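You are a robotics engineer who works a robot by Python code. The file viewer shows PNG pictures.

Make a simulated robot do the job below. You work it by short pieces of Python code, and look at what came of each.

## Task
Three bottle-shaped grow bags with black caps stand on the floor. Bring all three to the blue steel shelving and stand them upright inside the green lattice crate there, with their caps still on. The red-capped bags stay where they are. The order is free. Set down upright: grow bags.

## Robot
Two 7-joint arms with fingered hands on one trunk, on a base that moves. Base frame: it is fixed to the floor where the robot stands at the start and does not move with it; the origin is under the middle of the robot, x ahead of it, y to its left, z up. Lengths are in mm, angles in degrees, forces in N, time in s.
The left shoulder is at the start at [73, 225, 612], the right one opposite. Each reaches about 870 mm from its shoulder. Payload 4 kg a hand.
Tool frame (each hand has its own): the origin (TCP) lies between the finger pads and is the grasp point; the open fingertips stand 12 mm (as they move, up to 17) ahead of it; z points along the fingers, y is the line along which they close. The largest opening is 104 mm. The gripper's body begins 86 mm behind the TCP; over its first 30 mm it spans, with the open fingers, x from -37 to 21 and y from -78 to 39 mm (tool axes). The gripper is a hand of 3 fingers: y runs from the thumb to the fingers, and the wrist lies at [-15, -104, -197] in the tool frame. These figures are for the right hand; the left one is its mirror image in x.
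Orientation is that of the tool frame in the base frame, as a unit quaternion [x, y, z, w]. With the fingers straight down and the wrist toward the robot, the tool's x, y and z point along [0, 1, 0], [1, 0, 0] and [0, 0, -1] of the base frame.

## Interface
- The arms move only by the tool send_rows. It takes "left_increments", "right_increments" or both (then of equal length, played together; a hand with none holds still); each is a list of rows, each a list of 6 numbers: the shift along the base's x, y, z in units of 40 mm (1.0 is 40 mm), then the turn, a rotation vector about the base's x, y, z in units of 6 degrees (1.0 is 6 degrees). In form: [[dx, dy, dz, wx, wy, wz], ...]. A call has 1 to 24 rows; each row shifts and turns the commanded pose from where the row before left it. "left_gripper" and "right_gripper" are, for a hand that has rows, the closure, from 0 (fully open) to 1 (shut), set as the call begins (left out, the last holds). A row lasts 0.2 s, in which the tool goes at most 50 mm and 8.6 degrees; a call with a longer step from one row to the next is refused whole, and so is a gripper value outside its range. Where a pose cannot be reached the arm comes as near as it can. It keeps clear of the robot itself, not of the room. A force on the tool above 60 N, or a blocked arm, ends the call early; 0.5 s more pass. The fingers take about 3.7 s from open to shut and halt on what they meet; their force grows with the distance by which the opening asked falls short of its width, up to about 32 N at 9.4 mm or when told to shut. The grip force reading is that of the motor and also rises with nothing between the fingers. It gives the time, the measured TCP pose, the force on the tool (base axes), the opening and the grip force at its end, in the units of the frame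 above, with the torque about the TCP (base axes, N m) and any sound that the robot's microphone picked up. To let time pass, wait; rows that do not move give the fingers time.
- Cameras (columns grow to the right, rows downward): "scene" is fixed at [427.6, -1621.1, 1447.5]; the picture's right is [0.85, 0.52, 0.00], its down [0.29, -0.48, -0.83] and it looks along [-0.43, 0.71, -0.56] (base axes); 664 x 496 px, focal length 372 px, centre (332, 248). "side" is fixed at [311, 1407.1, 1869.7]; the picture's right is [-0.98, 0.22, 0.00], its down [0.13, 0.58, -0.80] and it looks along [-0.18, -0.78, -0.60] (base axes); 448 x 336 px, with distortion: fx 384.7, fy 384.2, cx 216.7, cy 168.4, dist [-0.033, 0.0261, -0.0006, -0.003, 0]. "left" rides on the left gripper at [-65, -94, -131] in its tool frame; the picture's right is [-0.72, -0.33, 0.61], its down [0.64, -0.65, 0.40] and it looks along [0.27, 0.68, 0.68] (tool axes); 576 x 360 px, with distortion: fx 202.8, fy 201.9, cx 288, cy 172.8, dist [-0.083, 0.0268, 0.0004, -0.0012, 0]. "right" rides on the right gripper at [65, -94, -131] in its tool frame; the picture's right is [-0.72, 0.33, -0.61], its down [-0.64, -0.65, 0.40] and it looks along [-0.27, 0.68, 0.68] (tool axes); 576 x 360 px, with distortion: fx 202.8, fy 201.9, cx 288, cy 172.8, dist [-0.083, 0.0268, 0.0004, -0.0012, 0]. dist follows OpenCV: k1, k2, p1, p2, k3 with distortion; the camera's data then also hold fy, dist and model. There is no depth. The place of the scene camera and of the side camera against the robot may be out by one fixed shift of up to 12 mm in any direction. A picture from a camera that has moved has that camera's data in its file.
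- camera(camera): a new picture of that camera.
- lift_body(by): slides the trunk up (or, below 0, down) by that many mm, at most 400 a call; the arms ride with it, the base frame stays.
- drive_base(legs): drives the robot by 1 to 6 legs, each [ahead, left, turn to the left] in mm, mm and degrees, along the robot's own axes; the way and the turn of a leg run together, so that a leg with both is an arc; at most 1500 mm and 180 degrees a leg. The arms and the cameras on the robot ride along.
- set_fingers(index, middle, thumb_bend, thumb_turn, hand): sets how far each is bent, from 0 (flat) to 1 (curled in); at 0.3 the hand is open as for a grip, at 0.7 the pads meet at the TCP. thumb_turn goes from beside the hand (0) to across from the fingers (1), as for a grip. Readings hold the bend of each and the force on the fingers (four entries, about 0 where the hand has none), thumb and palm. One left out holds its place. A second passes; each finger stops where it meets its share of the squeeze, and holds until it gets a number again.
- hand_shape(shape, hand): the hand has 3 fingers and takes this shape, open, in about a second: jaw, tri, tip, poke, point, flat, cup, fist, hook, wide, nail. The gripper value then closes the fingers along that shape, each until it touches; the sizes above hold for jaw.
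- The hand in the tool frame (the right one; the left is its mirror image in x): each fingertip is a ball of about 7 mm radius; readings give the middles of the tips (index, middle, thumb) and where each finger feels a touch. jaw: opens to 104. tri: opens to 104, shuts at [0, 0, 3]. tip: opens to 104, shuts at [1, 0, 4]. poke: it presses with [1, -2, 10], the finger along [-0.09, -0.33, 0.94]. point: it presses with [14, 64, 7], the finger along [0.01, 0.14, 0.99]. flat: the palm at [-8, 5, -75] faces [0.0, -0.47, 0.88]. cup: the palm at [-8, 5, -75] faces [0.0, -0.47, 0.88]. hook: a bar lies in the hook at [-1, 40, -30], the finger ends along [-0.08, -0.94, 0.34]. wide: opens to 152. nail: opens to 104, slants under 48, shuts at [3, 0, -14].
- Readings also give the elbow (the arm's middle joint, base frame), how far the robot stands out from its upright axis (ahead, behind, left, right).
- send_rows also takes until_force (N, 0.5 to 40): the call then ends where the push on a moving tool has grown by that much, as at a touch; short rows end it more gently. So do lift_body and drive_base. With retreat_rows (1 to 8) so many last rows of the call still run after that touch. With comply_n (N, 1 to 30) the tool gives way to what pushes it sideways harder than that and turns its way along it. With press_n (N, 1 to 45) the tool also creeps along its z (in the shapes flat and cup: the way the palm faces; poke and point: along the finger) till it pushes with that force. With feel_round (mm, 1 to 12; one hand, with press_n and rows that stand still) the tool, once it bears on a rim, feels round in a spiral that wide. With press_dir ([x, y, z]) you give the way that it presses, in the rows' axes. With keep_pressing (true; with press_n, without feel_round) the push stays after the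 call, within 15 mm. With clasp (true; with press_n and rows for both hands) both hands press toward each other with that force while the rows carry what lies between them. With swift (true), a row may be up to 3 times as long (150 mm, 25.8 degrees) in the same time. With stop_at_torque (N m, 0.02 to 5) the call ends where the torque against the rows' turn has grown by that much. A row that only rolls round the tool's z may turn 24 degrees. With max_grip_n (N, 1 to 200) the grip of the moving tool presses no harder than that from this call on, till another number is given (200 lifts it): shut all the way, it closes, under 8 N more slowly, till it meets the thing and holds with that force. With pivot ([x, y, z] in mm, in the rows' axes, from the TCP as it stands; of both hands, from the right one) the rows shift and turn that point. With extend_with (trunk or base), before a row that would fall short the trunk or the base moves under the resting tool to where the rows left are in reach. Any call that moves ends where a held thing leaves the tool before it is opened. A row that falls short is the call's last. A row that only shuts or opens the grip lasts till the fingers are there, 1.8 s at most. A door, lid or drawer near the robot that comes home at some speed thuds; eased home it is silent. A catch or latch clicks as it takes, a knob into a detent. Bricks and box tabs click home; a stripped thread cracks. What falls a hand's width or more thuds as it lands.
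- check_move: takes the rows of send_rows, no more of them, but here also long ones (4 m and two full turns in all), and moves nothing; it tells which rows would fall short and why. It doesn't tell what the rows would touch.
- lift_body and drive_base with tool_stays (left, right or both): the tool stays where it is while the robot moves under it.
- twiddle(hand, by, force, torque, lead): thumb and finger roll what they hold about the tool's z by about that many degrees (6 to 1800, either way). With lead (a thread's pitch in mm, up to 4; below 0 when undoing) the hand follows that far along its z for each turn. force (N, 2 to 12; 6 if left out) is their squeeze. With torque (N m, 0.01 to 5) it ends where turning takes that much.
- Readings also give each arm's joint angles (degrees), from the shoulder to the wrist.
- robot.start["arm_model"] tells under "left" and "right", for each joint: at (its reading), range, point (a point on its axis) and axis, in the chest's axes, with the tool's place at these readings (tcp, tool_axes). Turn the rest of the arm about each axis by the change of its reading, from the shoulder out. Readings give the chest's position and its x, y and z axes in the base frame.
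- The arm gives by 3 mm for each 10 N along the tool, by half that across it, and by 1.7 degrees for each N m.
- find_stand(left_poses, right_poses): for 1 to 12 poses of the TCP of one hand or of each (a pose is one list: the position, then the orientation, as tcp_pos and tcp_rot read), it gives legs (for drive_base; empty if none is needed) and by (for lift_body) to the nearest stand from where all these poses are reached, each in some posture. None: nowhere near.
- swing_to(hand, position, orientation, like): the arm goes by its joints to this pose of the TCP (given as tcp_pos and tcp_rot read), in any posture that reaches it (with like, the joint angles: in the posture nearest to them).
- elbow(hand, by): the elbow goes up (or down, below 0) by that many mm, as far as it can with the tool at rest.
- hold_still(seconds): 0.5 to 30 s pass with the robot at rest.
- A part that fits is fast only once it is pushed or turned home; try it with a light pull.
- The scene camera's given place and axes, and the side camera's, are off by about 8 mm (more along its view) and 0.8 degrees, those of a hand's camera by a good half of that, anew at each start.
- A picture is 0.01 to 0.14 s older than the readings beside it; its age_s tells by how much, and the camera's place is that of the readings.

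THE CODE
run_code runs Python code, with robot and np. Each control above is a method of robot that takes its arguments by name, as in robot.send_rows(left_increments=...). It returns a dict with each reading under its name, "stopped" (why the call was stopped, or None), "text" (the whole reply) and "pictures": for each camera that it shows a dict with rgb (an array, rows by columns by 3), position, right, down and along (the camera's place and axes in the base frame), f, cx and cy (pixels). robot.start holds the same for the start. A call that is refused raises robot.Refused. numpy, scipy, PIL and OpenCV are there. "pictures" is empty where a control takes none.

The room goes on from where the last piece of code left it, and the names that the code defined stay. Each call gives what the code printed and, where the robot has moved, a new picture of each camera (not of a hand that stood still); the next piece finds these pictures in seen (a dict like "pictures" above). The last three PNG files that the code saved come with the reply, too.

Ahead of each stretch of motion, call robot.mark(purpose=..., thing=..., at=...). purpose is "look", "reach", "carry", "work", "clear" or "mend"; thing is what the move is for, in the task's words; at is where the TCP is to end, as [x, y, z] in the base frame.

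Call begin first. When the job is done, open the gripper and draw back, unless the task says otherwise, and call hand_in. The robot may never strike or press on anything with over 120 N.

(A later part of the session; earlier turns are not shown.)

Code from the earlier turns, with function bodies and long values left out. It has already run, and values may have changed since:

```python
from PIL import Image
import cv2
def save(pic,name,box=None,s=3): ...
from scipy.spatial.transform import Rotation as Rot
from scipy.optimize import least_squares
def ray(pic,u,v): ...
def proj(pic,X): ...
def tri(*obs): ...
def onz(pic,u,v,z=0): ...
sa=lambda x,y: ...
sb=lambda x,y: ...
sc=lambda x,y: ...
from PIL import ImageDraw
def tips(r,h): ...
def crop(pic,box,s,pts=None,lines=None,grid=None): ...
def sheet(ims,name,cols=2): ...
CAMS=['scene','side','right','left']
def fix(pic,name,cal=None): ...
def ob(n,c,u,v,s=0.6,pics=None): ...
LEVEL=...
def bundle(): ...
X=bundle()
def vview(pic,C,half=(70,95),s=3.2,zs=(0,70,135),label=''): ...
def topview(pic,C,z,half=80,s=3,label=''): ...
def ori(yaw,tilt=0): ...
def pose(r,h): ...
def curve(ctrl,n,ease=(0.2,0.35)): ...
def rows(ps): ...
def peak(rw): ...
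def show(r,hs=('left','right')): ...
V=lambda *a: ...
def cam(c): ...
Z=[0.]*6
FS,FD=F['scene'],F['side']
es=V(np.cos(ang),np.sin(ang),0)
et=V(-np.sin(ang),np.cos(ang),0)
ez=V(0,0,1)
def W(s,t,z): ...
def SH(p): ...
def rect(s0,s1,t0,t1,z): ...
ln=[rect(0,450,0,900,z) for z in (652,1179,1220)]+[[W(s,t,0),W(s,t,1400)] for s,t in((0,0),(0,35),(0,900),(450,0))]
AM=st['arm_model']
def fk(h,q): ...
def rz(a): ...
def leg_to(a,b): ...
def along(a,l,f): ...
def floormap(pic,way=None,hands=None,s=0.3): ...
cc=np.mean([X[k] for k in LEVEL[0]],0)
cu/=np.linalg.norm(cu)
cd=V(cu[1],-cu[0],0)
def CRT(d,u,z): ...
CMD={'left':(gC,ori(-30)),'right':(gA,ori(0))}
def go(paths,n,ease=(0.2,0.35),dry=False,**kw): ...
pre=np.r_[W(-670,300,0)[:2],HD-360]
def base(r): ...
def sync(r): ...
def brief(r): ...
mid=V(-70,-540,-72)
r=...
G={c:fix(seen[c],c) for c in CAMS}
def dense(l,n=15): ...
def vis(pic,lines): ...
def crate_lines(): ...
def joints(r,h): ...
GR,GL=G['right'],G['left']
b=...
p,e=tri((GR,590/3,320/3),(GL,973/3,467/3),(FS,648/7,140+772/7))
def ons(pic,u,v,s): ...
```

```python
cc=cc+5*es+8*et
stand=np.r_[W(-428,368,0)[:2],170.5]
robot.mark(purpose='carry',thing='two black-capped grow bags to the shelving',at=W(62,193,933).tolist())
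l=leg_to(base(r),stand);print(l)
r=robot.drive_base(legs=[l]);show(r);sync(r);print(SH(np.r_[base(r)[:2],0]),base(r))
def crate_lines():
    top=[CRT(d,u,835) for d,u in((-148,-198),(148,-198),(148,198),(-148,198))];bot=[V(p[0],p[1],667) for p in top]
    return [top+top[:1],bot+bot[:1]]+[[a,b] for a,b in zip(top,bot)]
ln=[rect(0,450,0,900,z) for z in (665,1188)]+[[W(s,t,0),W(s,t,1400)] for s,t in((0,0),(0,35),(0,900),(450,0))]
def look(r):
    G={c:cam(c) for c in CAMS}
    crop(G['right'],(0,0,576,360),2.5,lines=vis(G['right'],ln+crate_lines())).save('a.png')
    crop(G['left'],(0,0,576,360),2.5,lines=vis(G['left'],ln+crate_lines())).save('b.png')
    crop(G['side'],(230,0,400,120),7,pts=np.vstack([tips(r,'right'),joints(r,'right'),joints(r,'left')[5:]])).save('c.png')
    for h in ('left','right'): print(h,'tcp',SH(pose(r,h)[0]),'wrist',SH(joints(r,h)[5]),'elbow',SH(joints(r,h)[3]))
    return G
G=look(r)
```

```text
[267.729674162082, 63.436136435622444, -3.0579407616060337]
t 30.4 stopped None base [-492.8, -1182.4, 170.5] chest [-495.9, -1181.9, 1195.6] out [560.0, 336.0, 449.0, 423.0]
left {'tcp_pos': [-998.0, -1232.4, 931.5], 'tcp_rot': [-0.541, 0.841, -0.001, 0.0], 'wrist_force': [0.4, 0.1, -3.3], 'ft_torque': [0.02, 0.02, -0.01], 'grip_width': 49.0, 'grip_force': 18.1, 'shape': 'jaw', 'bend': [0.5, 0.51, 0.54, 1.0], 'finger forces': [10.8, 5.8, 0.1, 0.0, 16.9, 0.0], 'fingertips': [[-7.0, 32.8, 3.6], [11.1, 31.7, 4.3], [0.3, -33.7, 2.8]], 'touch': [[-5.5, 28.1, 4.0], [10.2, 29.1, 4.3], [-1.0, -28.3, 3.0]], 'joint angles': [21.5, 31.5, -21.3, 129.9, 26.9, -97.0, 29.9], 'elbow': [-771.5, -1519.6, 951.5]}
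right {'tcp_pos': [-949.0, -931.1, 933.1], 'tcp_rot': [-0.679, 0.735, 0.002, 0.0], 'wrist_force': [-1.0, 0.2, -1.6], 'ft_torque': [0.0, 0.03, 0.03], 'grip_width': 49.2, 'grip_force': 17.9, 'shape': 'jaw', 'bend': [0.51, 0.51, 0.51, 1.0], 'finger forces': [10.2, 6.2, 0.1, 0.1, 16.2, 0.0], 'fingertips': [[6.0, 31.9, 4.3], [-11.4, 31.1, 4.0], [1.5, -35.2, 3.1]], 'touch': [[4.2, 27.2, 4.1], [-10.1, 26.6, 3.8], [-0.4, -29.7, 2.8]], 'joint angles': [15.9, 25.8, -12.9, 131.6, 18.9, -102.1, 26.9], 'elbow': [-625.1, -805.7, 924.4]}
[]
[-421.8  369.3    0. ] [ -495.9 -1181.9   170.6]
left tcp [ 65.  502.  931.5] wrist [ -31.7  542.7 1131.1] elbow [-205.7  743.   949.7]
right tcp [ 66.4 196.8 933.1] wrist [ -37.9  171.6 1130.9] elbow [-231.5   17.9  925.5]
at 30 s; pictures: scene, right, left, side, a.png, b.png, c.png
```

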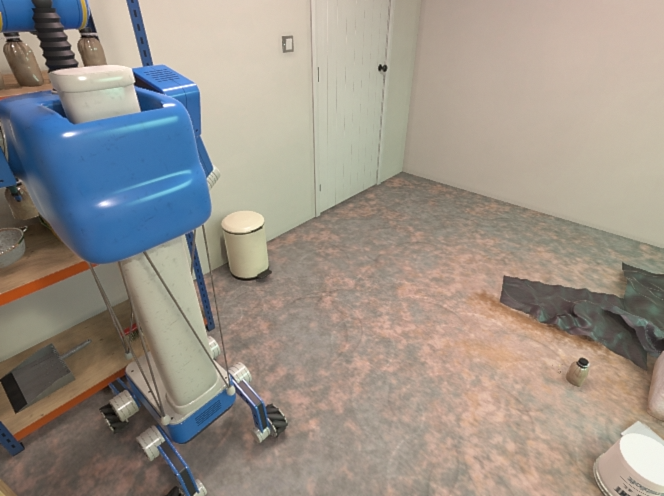

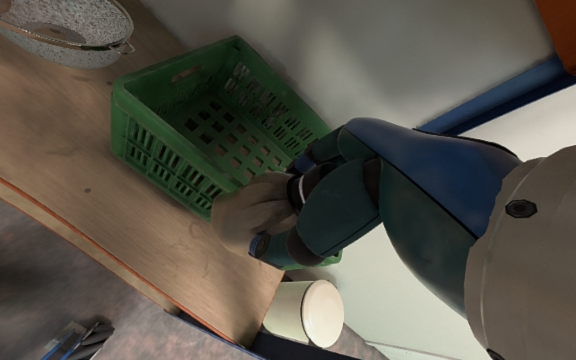

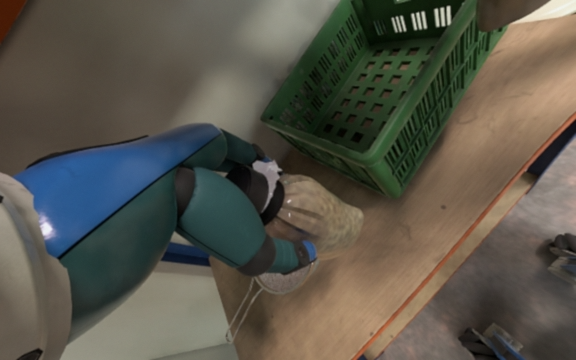

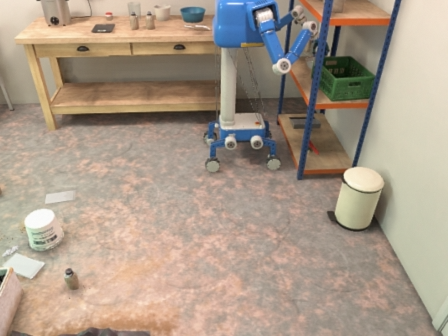

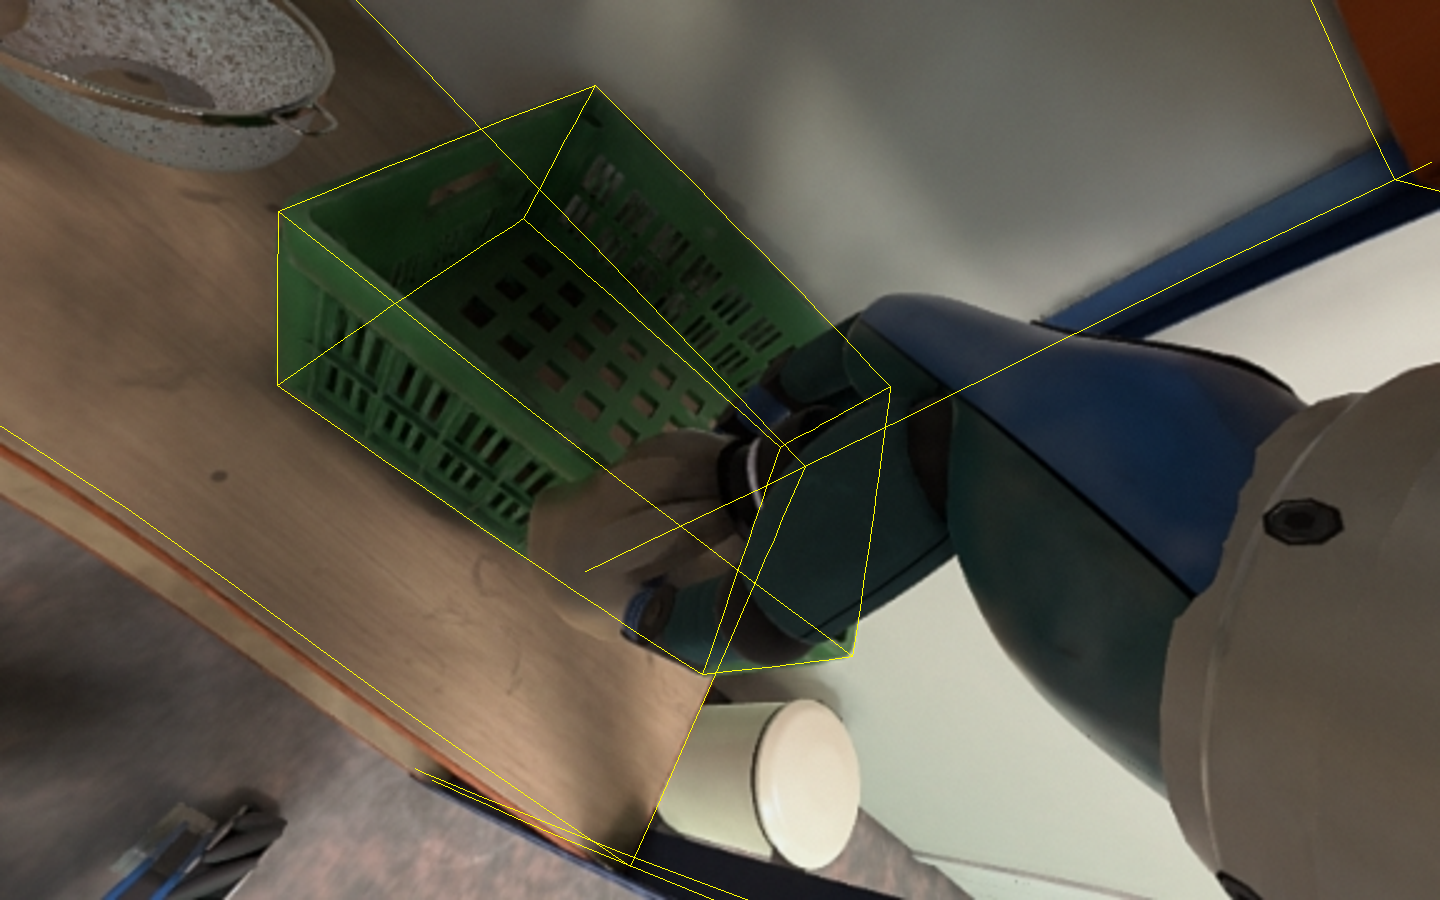

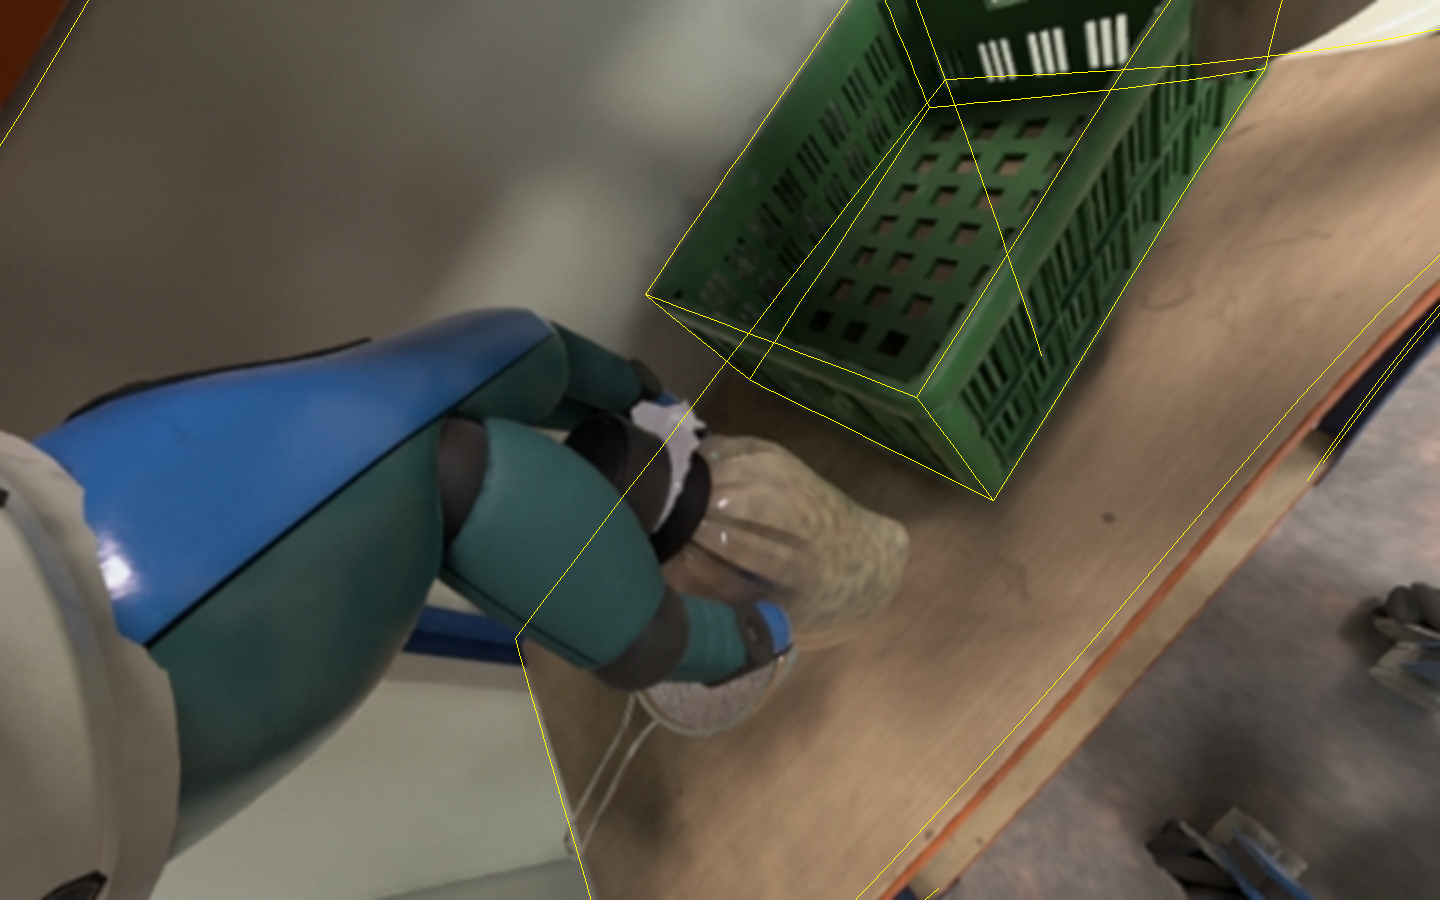

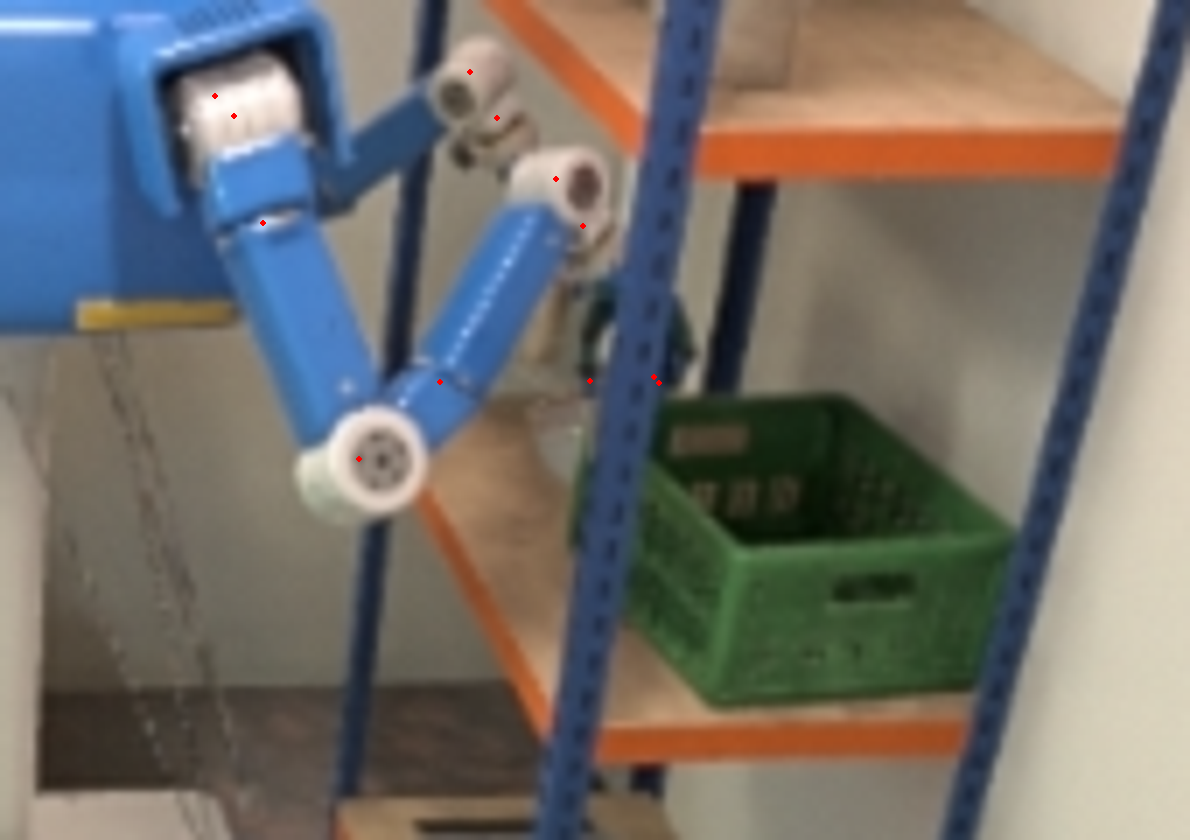

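```python
def boxd(p,lo,hi):
    p=np.atleast_2d(p);q=np.maximum(np.array(lo)-p,p-np.array(hi));return np.linalg.norm(np.maximum(q,0),axis=1)+np.minimum(q.max(1),0)
def CF(p): p=np.array(p)-V(cc[0],cc[1],0);return np.stack([p@cd,p@cu,p@ez],-1)
def crated(p):
    c=CF(np.atleast_2d(p));return np.min([boxd(c,(-150,-200,665),(-132,200,836)),boxd(c,(132,-200,665),(150,200,836)),boxd(c,(-150,-200,665),(150,-182,836)),boxd(c,(-150,182,665),(150,200,836))],0)
def beamd(p): return boxd(SH(np.atleast_2d(p)),(-8,0,1186),(450,900,1230))
def postd(p): return np.minimum(boxd(SH(np.atleast_2d(p)),(-12,-5,0),(28,38,1800)),boxd(SH(np.atleast_2d(p)),(-12,860,0),(28,905,1800)))
def ik(h,r,p,Rm,q0):
    A=np.array(r['chest axes']);pl=A@(p-r['chest position']);Rl=A@Rm.as_matrix();rg=np.array(AM[h]['range'])
    def f(q):
        _,t,M=fk(h,q);return np.r_[t-pl,300*Rot.from_matrix(M@Rl.T).as_rotvec(),0.03*(q-q0)]
    return least_squares(f,np.clip(q0,rg[:,0]+.1,rg[:,1]-.1),bounds=(rg[:,0],rg[:,1])).x
th=np.linspace(0,2*np.pi,16,endpoint=False)
BAG=np.array([[40*np.cos(a),33*np.sin(a),z] for a in th for z in (0,40,82)])
PLACED=[]
def sim(h,r,ps,held=True):
    q=np.array(r[h+'_joint angles']);m=1 if h=='right' else -1
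    HAND=np.array([[m*x,y,z] for x in (-28,24) for y,z in((-68,10),(74,10),(76,-30),(-70,-40))]+[[m*x,y,z] for x in (-37,21) for y in(-78,39) for z in(-86,-116)])
    for p,Rm in ps:
        q=ik(h,r,p,Rm,q);J=fk(h,q)[0]@np.array(r['chest axes'])+r['chest position']
        fa=np.linspace(J[3],J[5],15);hd=p+Rm.apply(HAND);cm=p+Rm.apply([65*m,-94,-131])
        bg=p+Rm.apply(BAG);al=np.vstack([hd,bg]) if held else hd
        ob_=min([np.maximum(np.linalg.norm(al[:,:2]-b[:2],axis=1)-38,al[:,2]-812).min() for b in PLACED]+[999])
        print(SH(p),'bag-crate %.0f hand-crate %.0f cam %.0f | arm-beam %.0f arm-post %.0f elbow-post %.0f arm-crate %.0f | other bags %.0f q6 %.0f'%(crated(bg).min() if held else 999,crated(hd).min(),crated(cm)[0]-22,beamd(fa).min()-45,postd(fa).min()-42,postd(J[3])[0]-75,crated(fa).min()-45,ob_,q[5]))
YR=174.
tR=CRT(-10,0,765)
pathR=[(W(125,207,951),ori(YR,15)),(tR+[0,0,186],ori(YR,15)),(tR+[0,0,70],ori(YR)),(tR,ori(YR))]
ps=go({'right':pathR},17,dry=True);sim('right',r,ps['right'])
print(tri((G['right'],478/2.5,312/2.5),(G['left'],893/2.5,342/2.5)),tri((G['right'],537/2.5,266/2.5),(G['left'],822/2.5,320/2.5)))
```

```text
{'right_increments': (np.float64(29.7), np.float64(3.6))} every row is in reach
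[ 66.4 196.8 933.1] bag-crate 27 hand-crate 87 cam 249 | arm-beam 18 arm-post 79 elbow-post 144 arm-crate 278 | other bags 999 q6 -102
[ 72.7 197.9 935. ] bag-crate 22 hand-crate 91 cam 247 | arm-beam 18 arm-post 80 elbow-post 143 arm-crate 276 | other bags 999 q6 -100
[ 84.2 199.8 938.1] bag-crate 23 hand-crate 99 cam 243 | arm-beam 19 arm-post 79 elbow-post 142 arm-crate 274 | other bags 999 q6 -98
[101.8 202.7 942.1] bag-crate 26 hand-crate 112 cam 235 | arm-beam 20 arm-post 78 elbow-post 139 arm-crate 268 | other bags 999 q6 -94
[126.4 206.7 946.4] bag-crate 25 hand-crate 105 cam 224 | arm-beam 22 arm-post 74 elbow-post 131 arm-crate 258 | other bags 999 q6 -89
[153.6 210.8 949.5] bag-crate 26 hand-crate 92 cam 213 | arm-beam 25 arm-post 68 elbow-post 119 arm-crate 246 | other bags 999 q6 -86
[182.5 215.  950.9] bag-crate 43 hand-crate 88 cam 203 | arm-beam 26 arm-post 59 elbow-post 102 arm-crate 232 | other bags 999 q6 -82
[211.9 219.1 949.5] bag-crate 68 hand-crate 87 cam 196 | arm-beam 27 arm-post 51 elbow-post 83 arm-crate 218 | other bags 999 q6 -80
[238.8 222.8 939.4] bag-crate 90 hand-crate 86 cam 187 | arm-beam 34 arm-post 45 elbow-post 67 arm-crate 203 | other bags 999 q6 -77
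[255.3 225.1 918.3] bag-crate 99 hand-crate 79 cam 171 | arm-beam 48 arm-post 42 elbow-post 58 arm-crate 188 | other bags 999 q6 -75
[259.4 225.7 892.7] bag-crate 95 hand-crate 66 cam 153 | arm-beam 66 arm-post 43 elbow-post 56 arm-crate 173 | other bags 999 q6 -74
[259.4 225.7 865.9] bag-crate 92 hand-crate 56 cam 133 | arm-beam 87 arm-post 45 elbow-post 56 arm-crate 157 | other bags 999 q6 -73
[259.4 225.7 839.6] bag-crate 89 hand-crate 53 cam 111 | arm-beam 109 arm-post 47 elbow-post 58 arm-crate 140 | other bags 999 q6 -71
[259.4 225.7 816.7] bag-crate 89 hand-crate 53 cam 92 | arm-beam 129 arm-post 49 elbow-post 60 arm-crate 123 | other bags 999 q6 -69
[259.4 225.7 797.5] bag-crate 89 hand-crate 50 cam 75 | arm-beam 147 arm-post 51 elbow-post 63 arm-crate 108 | other bags 999 q6 -67
[259.4 225.7 782.5] bag-crate 89 hand-crate 51 cam 61 | arm-beam 162 arm-post 53 elbow-post 65 arm-crate 95 | other bags 999 q6 -65
[259.4 225.7 771.6] bag-crate 89 hand-crate 47 cam 52 | arm-beam 172 arm-post 54 elbow-post 67 arm-crate 86 | other bags 999 q6 -63
[259.4 225.7 765. ] bag-crate 89 hand-crate 45 cam 46 | arm-beam 179 arm-post 55 elbow-post 68 arm-crate 80 | other bags 999 q6 -62
(array([-1115. , -1063.5,   740. ]), [0.3, 0.3]) (array([-1193. , -1058.7,   739.7]), [0.1, 0.1])
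at 30 s; pictures: scene, side
```

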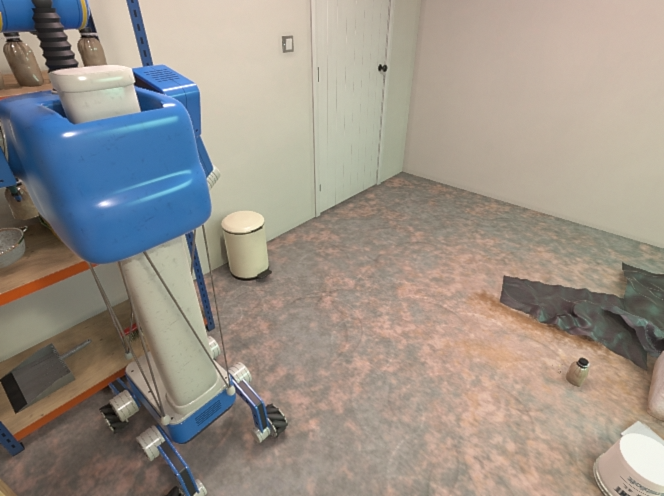

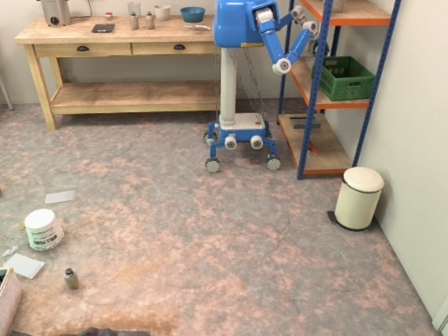

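```python
def crate_top(pic,z,s=1.8,gain=1.8):
    w,hh=int(440*s),int(340*s);uu,vv=np.meshgrid(220-(np.arange(w)+.5)/s,170-(np.arange(hh)+.5)/s)
    Q=V(cc[0],cc[1],z)+vv.reshape(-1,1)*cd+uu.reshape(-1,1)*cu
    m=(proj(pic,Q)-.5).reshape(hh,w,2).astype(np.float32)
    im=Image.fromarray(np.clip(cv2.remap(pic['rgb'],m[...,0],m[...,1],cv2.INTER_CUBIC)*gain,0,255).astype('uint8'));d=ImageDraw.Draw(im)
    for a in range(-200,201,50):
        for b in range(-150,151,50):
            x,y=(220-a)*s,(170-b)*s;d.ellipse([x-2,y-2,x+2,y+2],fill='red' if a==b==0 else 'yellow')
    return im
sheet([crate_top(G[c],z) for z in (677,740) for c in ('right','left')],'a.png')
for a,b in [((478,312),(893,342)),((514,347),(893,342)),((552,378),(893,342)),((570,293),(822,320)),((602,322),(822,320))]:
    p,e=tri((G['right'],a[0]/2.5,a[1]/2.5),(G['left'],b[0]/2.5,b[1]/2.5));print(CF(p),e)
```

```text
[-46.5 133.9 740. ] [0.3, 0.3]
[  0.4 107.1 675.1] [0.6, 0.6]
[ 72.7  66.8 579.2] [0.4, 0.4]
[ 93.5 107.5 679. ] [1.6, 1.6]
[188.4  67.4 583.8] [2.3, 2.3]
at 30 s; pictures: a.png
```

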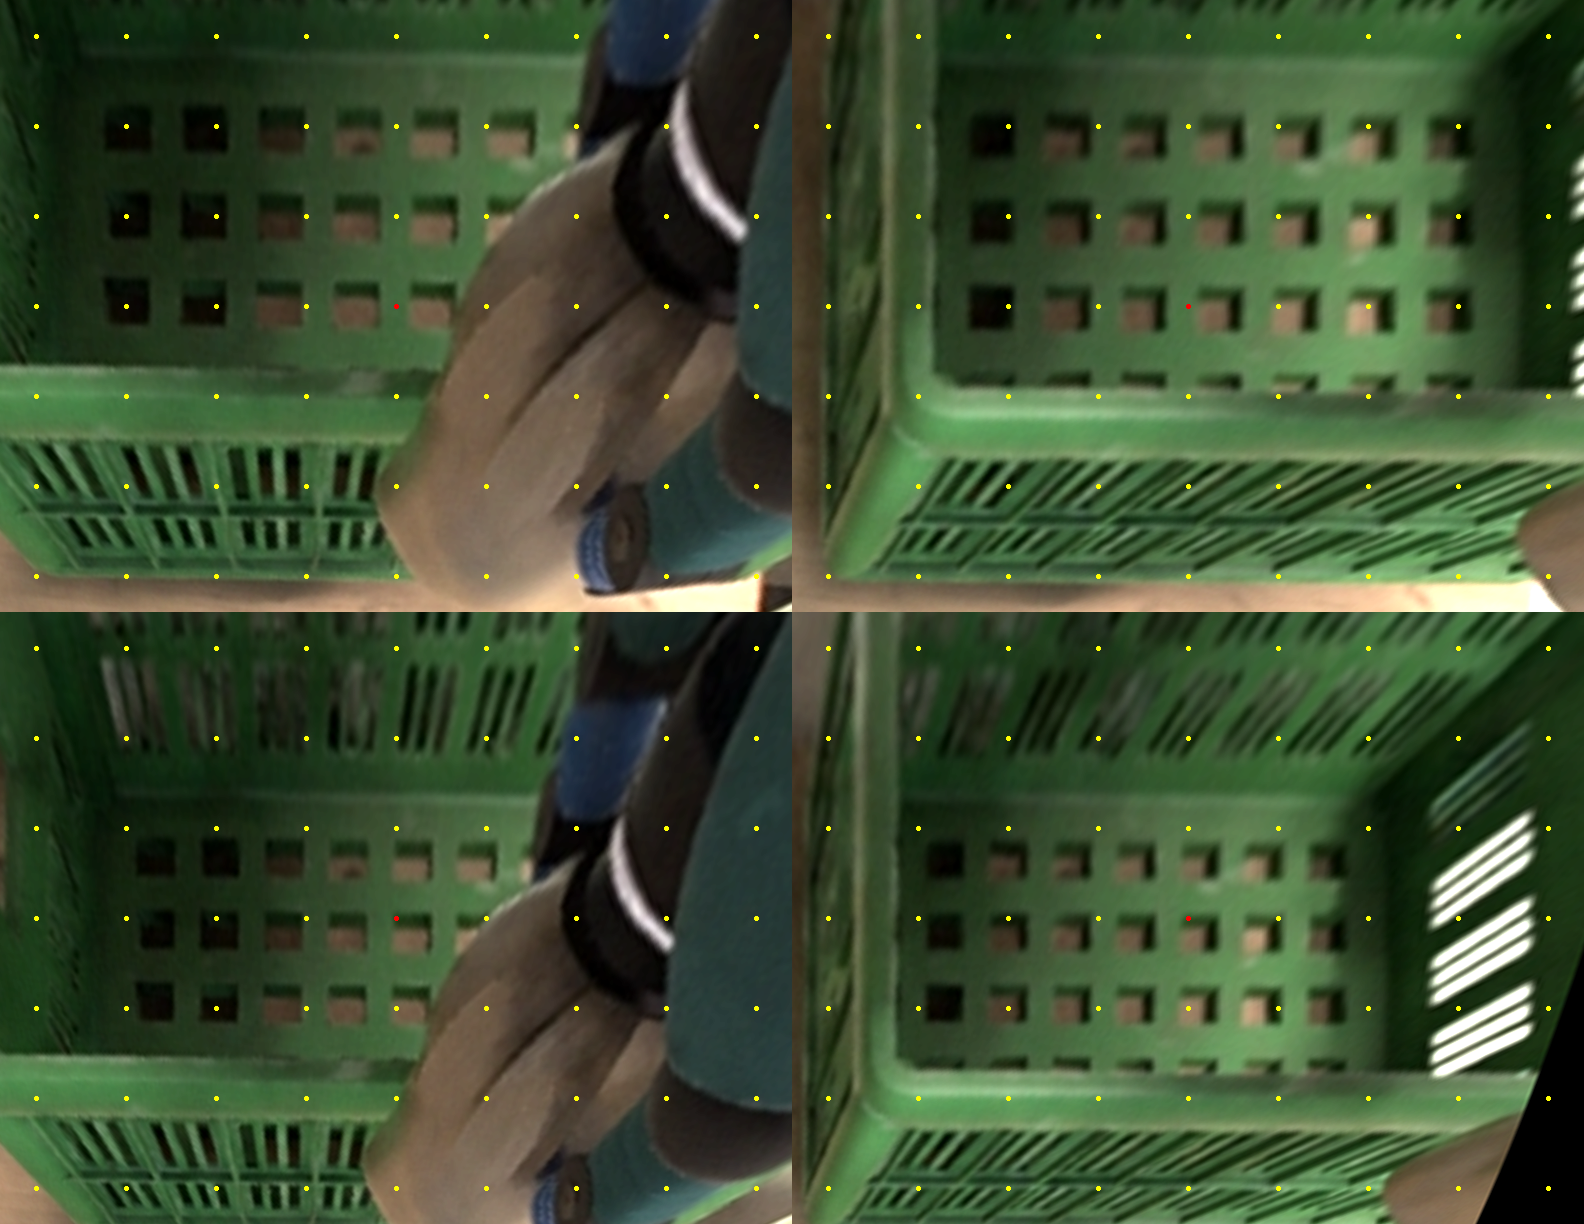

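```python
robot.mark(purpose='carry',thing='first grow bag into the green crate',at=CRT(-10,0,754).tolist())
r=go({'right':pathR},17)
def touch(h,n=12,step=2.0):
    r=robot.send_rows(**{h+'_increments':[[0,0,-step/40,0,0,0]]*n},until_force=2.5);show(r,(h,));CMD[h]=pose(r,h);return r
if r and r['stopped'] is None and r['right_wrist_force'][2]<0:
    r=touch('right')
G=look(r)
```

```text
{'right_increments': (np.float64(29.7), np.float64(3.6))} every row is in reach
t 34.9 stopped None base [-492.8, -1182.4, 170.5] chest [-498.3, -1184.5, 1196.7] out [750.0, 336.0, 449.0, 353.0]
left {'tcp_pos': [-998.6, -1232.1, 931.6], 'tcp_rot': [-0.541, 0.841, -0.001, 0.001], 'wrist_force': [-0.5, 0.3, -2.1], 'ft_torque': [0.02, 0.0, 0.01], 'grip_width': 48.9, 'grip_force': 18.5, 'shape': 'jaw', 'bend': [0.5, 0.51, 0.53, 1.0], 'finger forces': [10.7, 6.2, 0.1, 0.0, 16.4, 0.0], 'fingertips': [[-4.9, 32.1, 4.3], [11.1, 31.7, 4.3], [1.1, -33.9, 3.2]], 'touch': [[-4.8, 28.3, 4.2], [10.5, 27.9, 4.1], [0.3, -28.4, 2.9]], 'joint angles': [21.4, 31.5, -21.3, 130.0, 26.9, -97.0, 30.0], 'elbow': [-768.6, -1515.9, 950.0]}
right {'tcp_pos': [-1144.0, -928.2, 763.7], 'tcp_rot': [-0.671, 0.742, 0.002, 0.001], 'wrist_force': [0.2, 0.0, -2.9], 'ft_torque': [0.01, -0.01, 0.0], 'grip_width': 47.7, 'grip_force': 18.3, 'shape': 'jaw', 'bend': [0.51, 0.51, 0.54, 1.0], 'finger forces': [10.3, 6.8, 0.1, 0.1, 17.3, 0.1], 'fingertips': [[5.5, 30.6, 4.5], [-11.4, 31.1, 4.0], [0.2, -35.2, 3.1]], 'touch': [[6.1, 26.6, 4.2], [-10.0, 26.2, 4.1], [-0.2, -30.4, 2.0]], 'joint angles': [32.3, 15.2, -19.5, 72.2, 12.0, -62.0, 21.5], 'elbow': [-721.9, -864.4, 952.0]}
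["right joints allow a turn about the tool's z of: [80.0, -70.0]"]
t 36.9 stopped stopped in row 7 (right hand): the force on the tool changed by as much as was asked; the commanded pose now lies on the row's line, as far along as the tool got base [-492.8, -1182.4, 170.5] chest [-498.2, -1184.6, 1196.7] out [750.0, 336.0, 449.0, 351.0]
right {'tcp_pos': [-1143.8, -928.2, 755.8], 'tcp_rot': [-0.671, 0.742, 0.002, 0.001], 'wrist_force': [-0.4, 0.2, -3.0], 'ft_torque': [0.0, 0.02, -0.01], 'grip_width': 48.1, 'grip_force': 18.1, 'shape': 'jaw', 'bend': [0.51, 0.52, 0.54, 0.99], 'finger forces': [10.4, 6.3, 0.1, 0.1, 16.8, 0.0], 'fingertips': [[5.5, 30.6, 4.5], [-11.4, 31.1, 4.0], [1.1, -35.1, 3.0]], 'touch': [[5.9, 27.1, 4.7], [-10.1, 26.1, 4.0], [0.9, -29.3, 1.5]], 'joint angles': [32.1, 14.9, -19.6, 71.0, 11.8, -60.7, 21.5], 'elbow': [-719.5, -868.7, 949.6]}
["right joints allow a turn about the tool's z of: [80.0, -70.0]", "stopped in row 7 (right hand): the force on the tool changed by as much as was asked; the commanded pose now lies on the row's line, as far along as the tool got"]
left tcp [ 65.7 501.9 931.5] wrist [ -30.5  545.7 1131.5] elbow [-204.6  746.   950.2]
right tcp [259.  226.1 755.8] wrist [155.4 205.9 954.5] elbow [-146.3   95.3  949.6]
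at 37 s; pictures: scene, right, side, a.png, b.png, c.png
```

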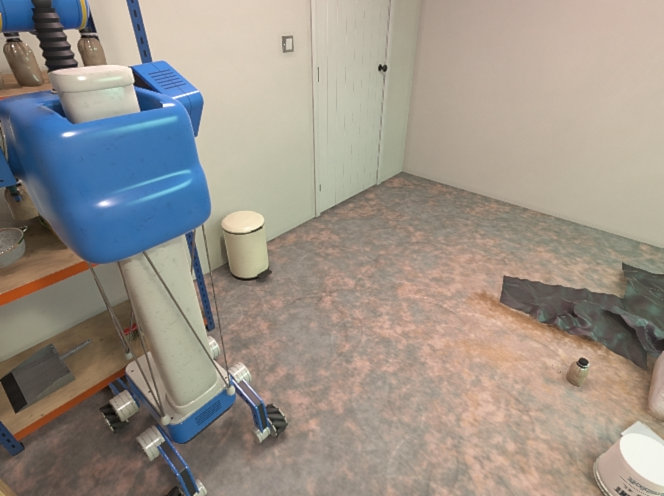

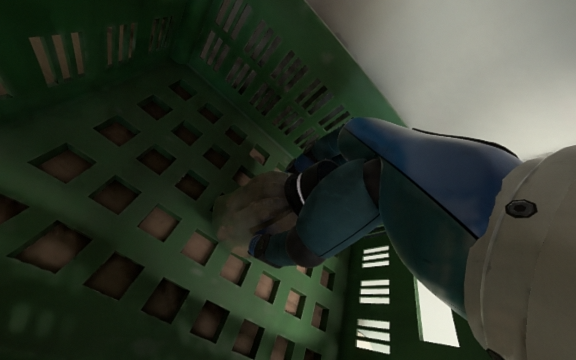

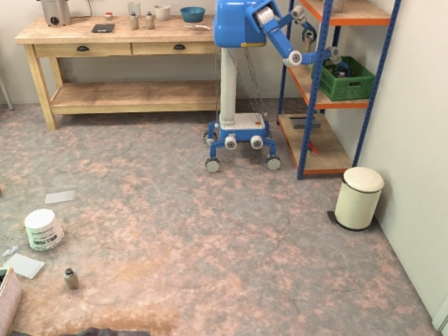

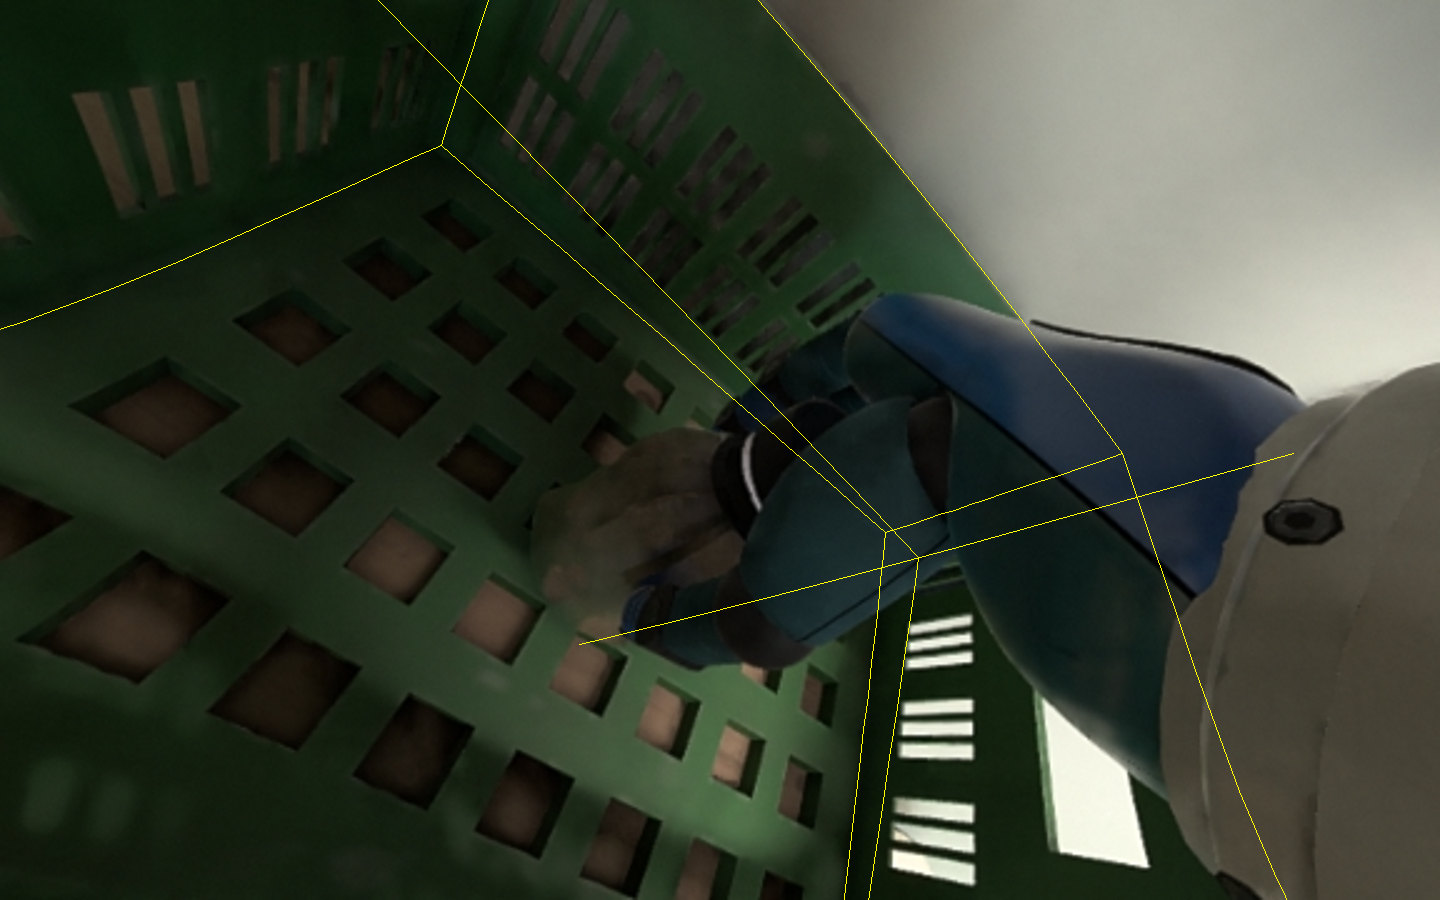

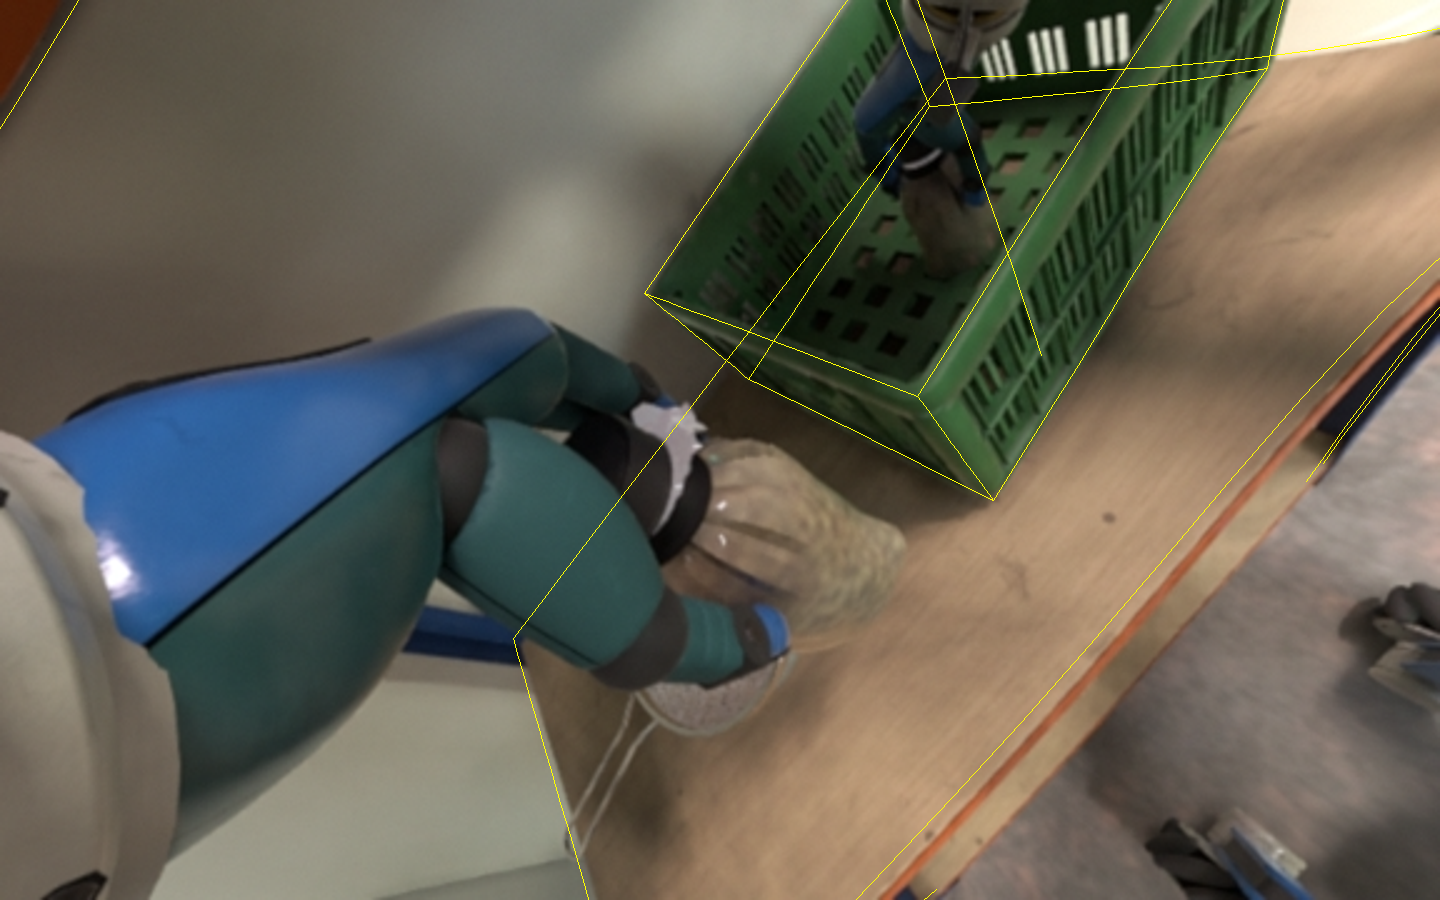

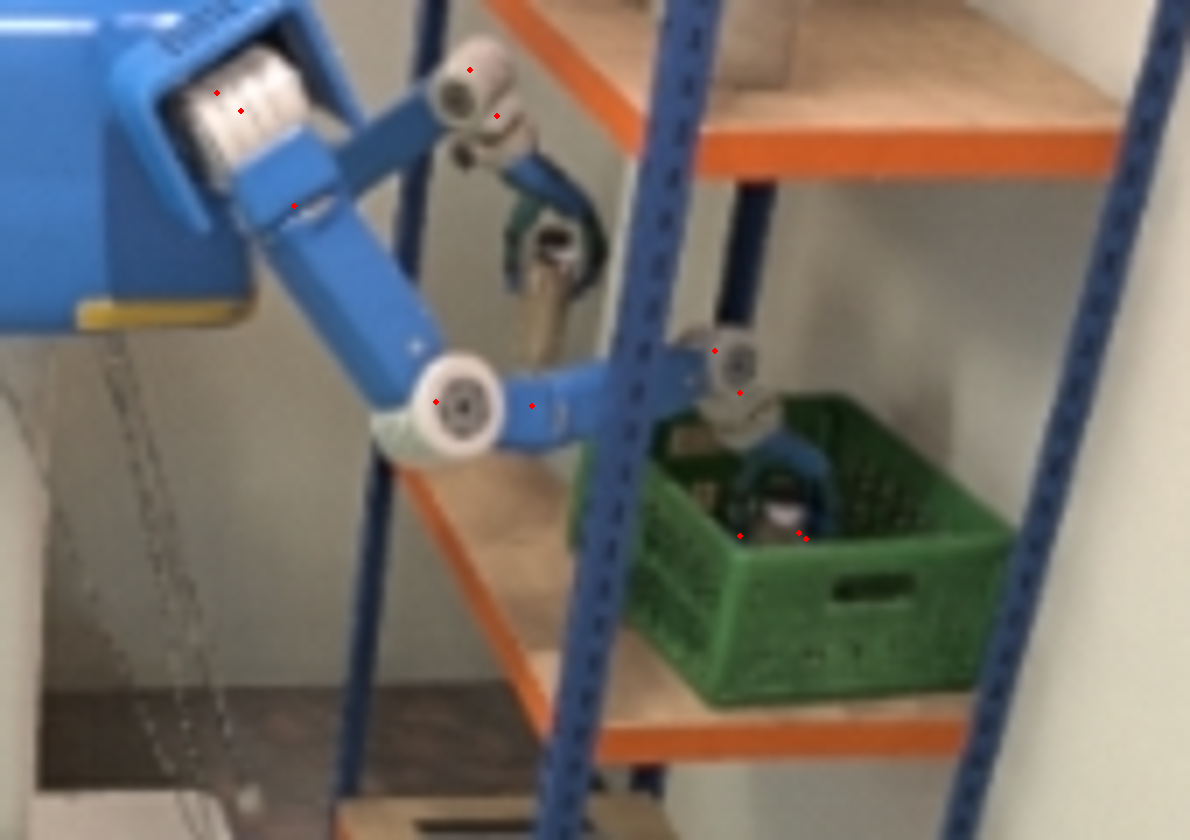

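```python
robot.mark(purpose='clear',thing='first grow bag',at=W(60,150,925).tolist())
def release(h,dz=2.0):
    r=robot.send_rows(**{h+'_increments':[[0,0,-dz/40,0,0,0]]+[Z]*6,h+'_gripper':0.1});show(r,(h,));CMD[h]=pose(r,h);return r
r=release('right')
def bright(im,g=1.8): return Image.fromarray(np.clip(np.array(im)*g,0,255).astype('uint8'))
def inspect(ps,cs=('right','left'),name='a.png',g=1.8):
    G={c:cam(c) for c in CAMS}
    sheet([bright(vview(G[c],V(p[0],p[1],750),zs=(676,750,811),label=c),g) for p in ps for c in cs],name,len(cs));return G
G=inspect([tR],('right','left','side'))
```

```text
t 38.3 stopped None base [-492.8, -1182.4, 170.5] chest [-497.8, -1184.8, 1196.7] out [759.0, 336.0, 449.0, 350.0]
right {'tcp_pos': [-1144.0, -928.2, 752.8], 'tcp_rot': [-0.671, 0.742, 0.002, 0.001], 'wrist_force': [0.5, 0.0, 0.1], 'mean force': [0.38, -0.21, 0.66], 'ft_torque': [-0.01, 0.02, -0.03], 'grip_width': 94.6, 'grip_force': 0.0, 'shape': 'jaw', 'bend': [0.34, 0.34, 0.34, 0.97], 'finger forces': [0.0, 0.0, 0.1, 0.0, 0.0, 0.0], 'fingertips': [[5.5, 54.3, 4.3], [-10.8, 54.5, 3.9], [-0.2, -54.8, 2.4]], 'joint angles': [32.2, 14.8, -19.7, 70.4, 11.7, -60.2, 21.4], 'elbow': [-719.9, -864.7, 950.5]}
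["right joints allow a turn about the tool's z of: [80.0, -70.0]"]
at 38 s; pictures: scene, right, side, a.png
```

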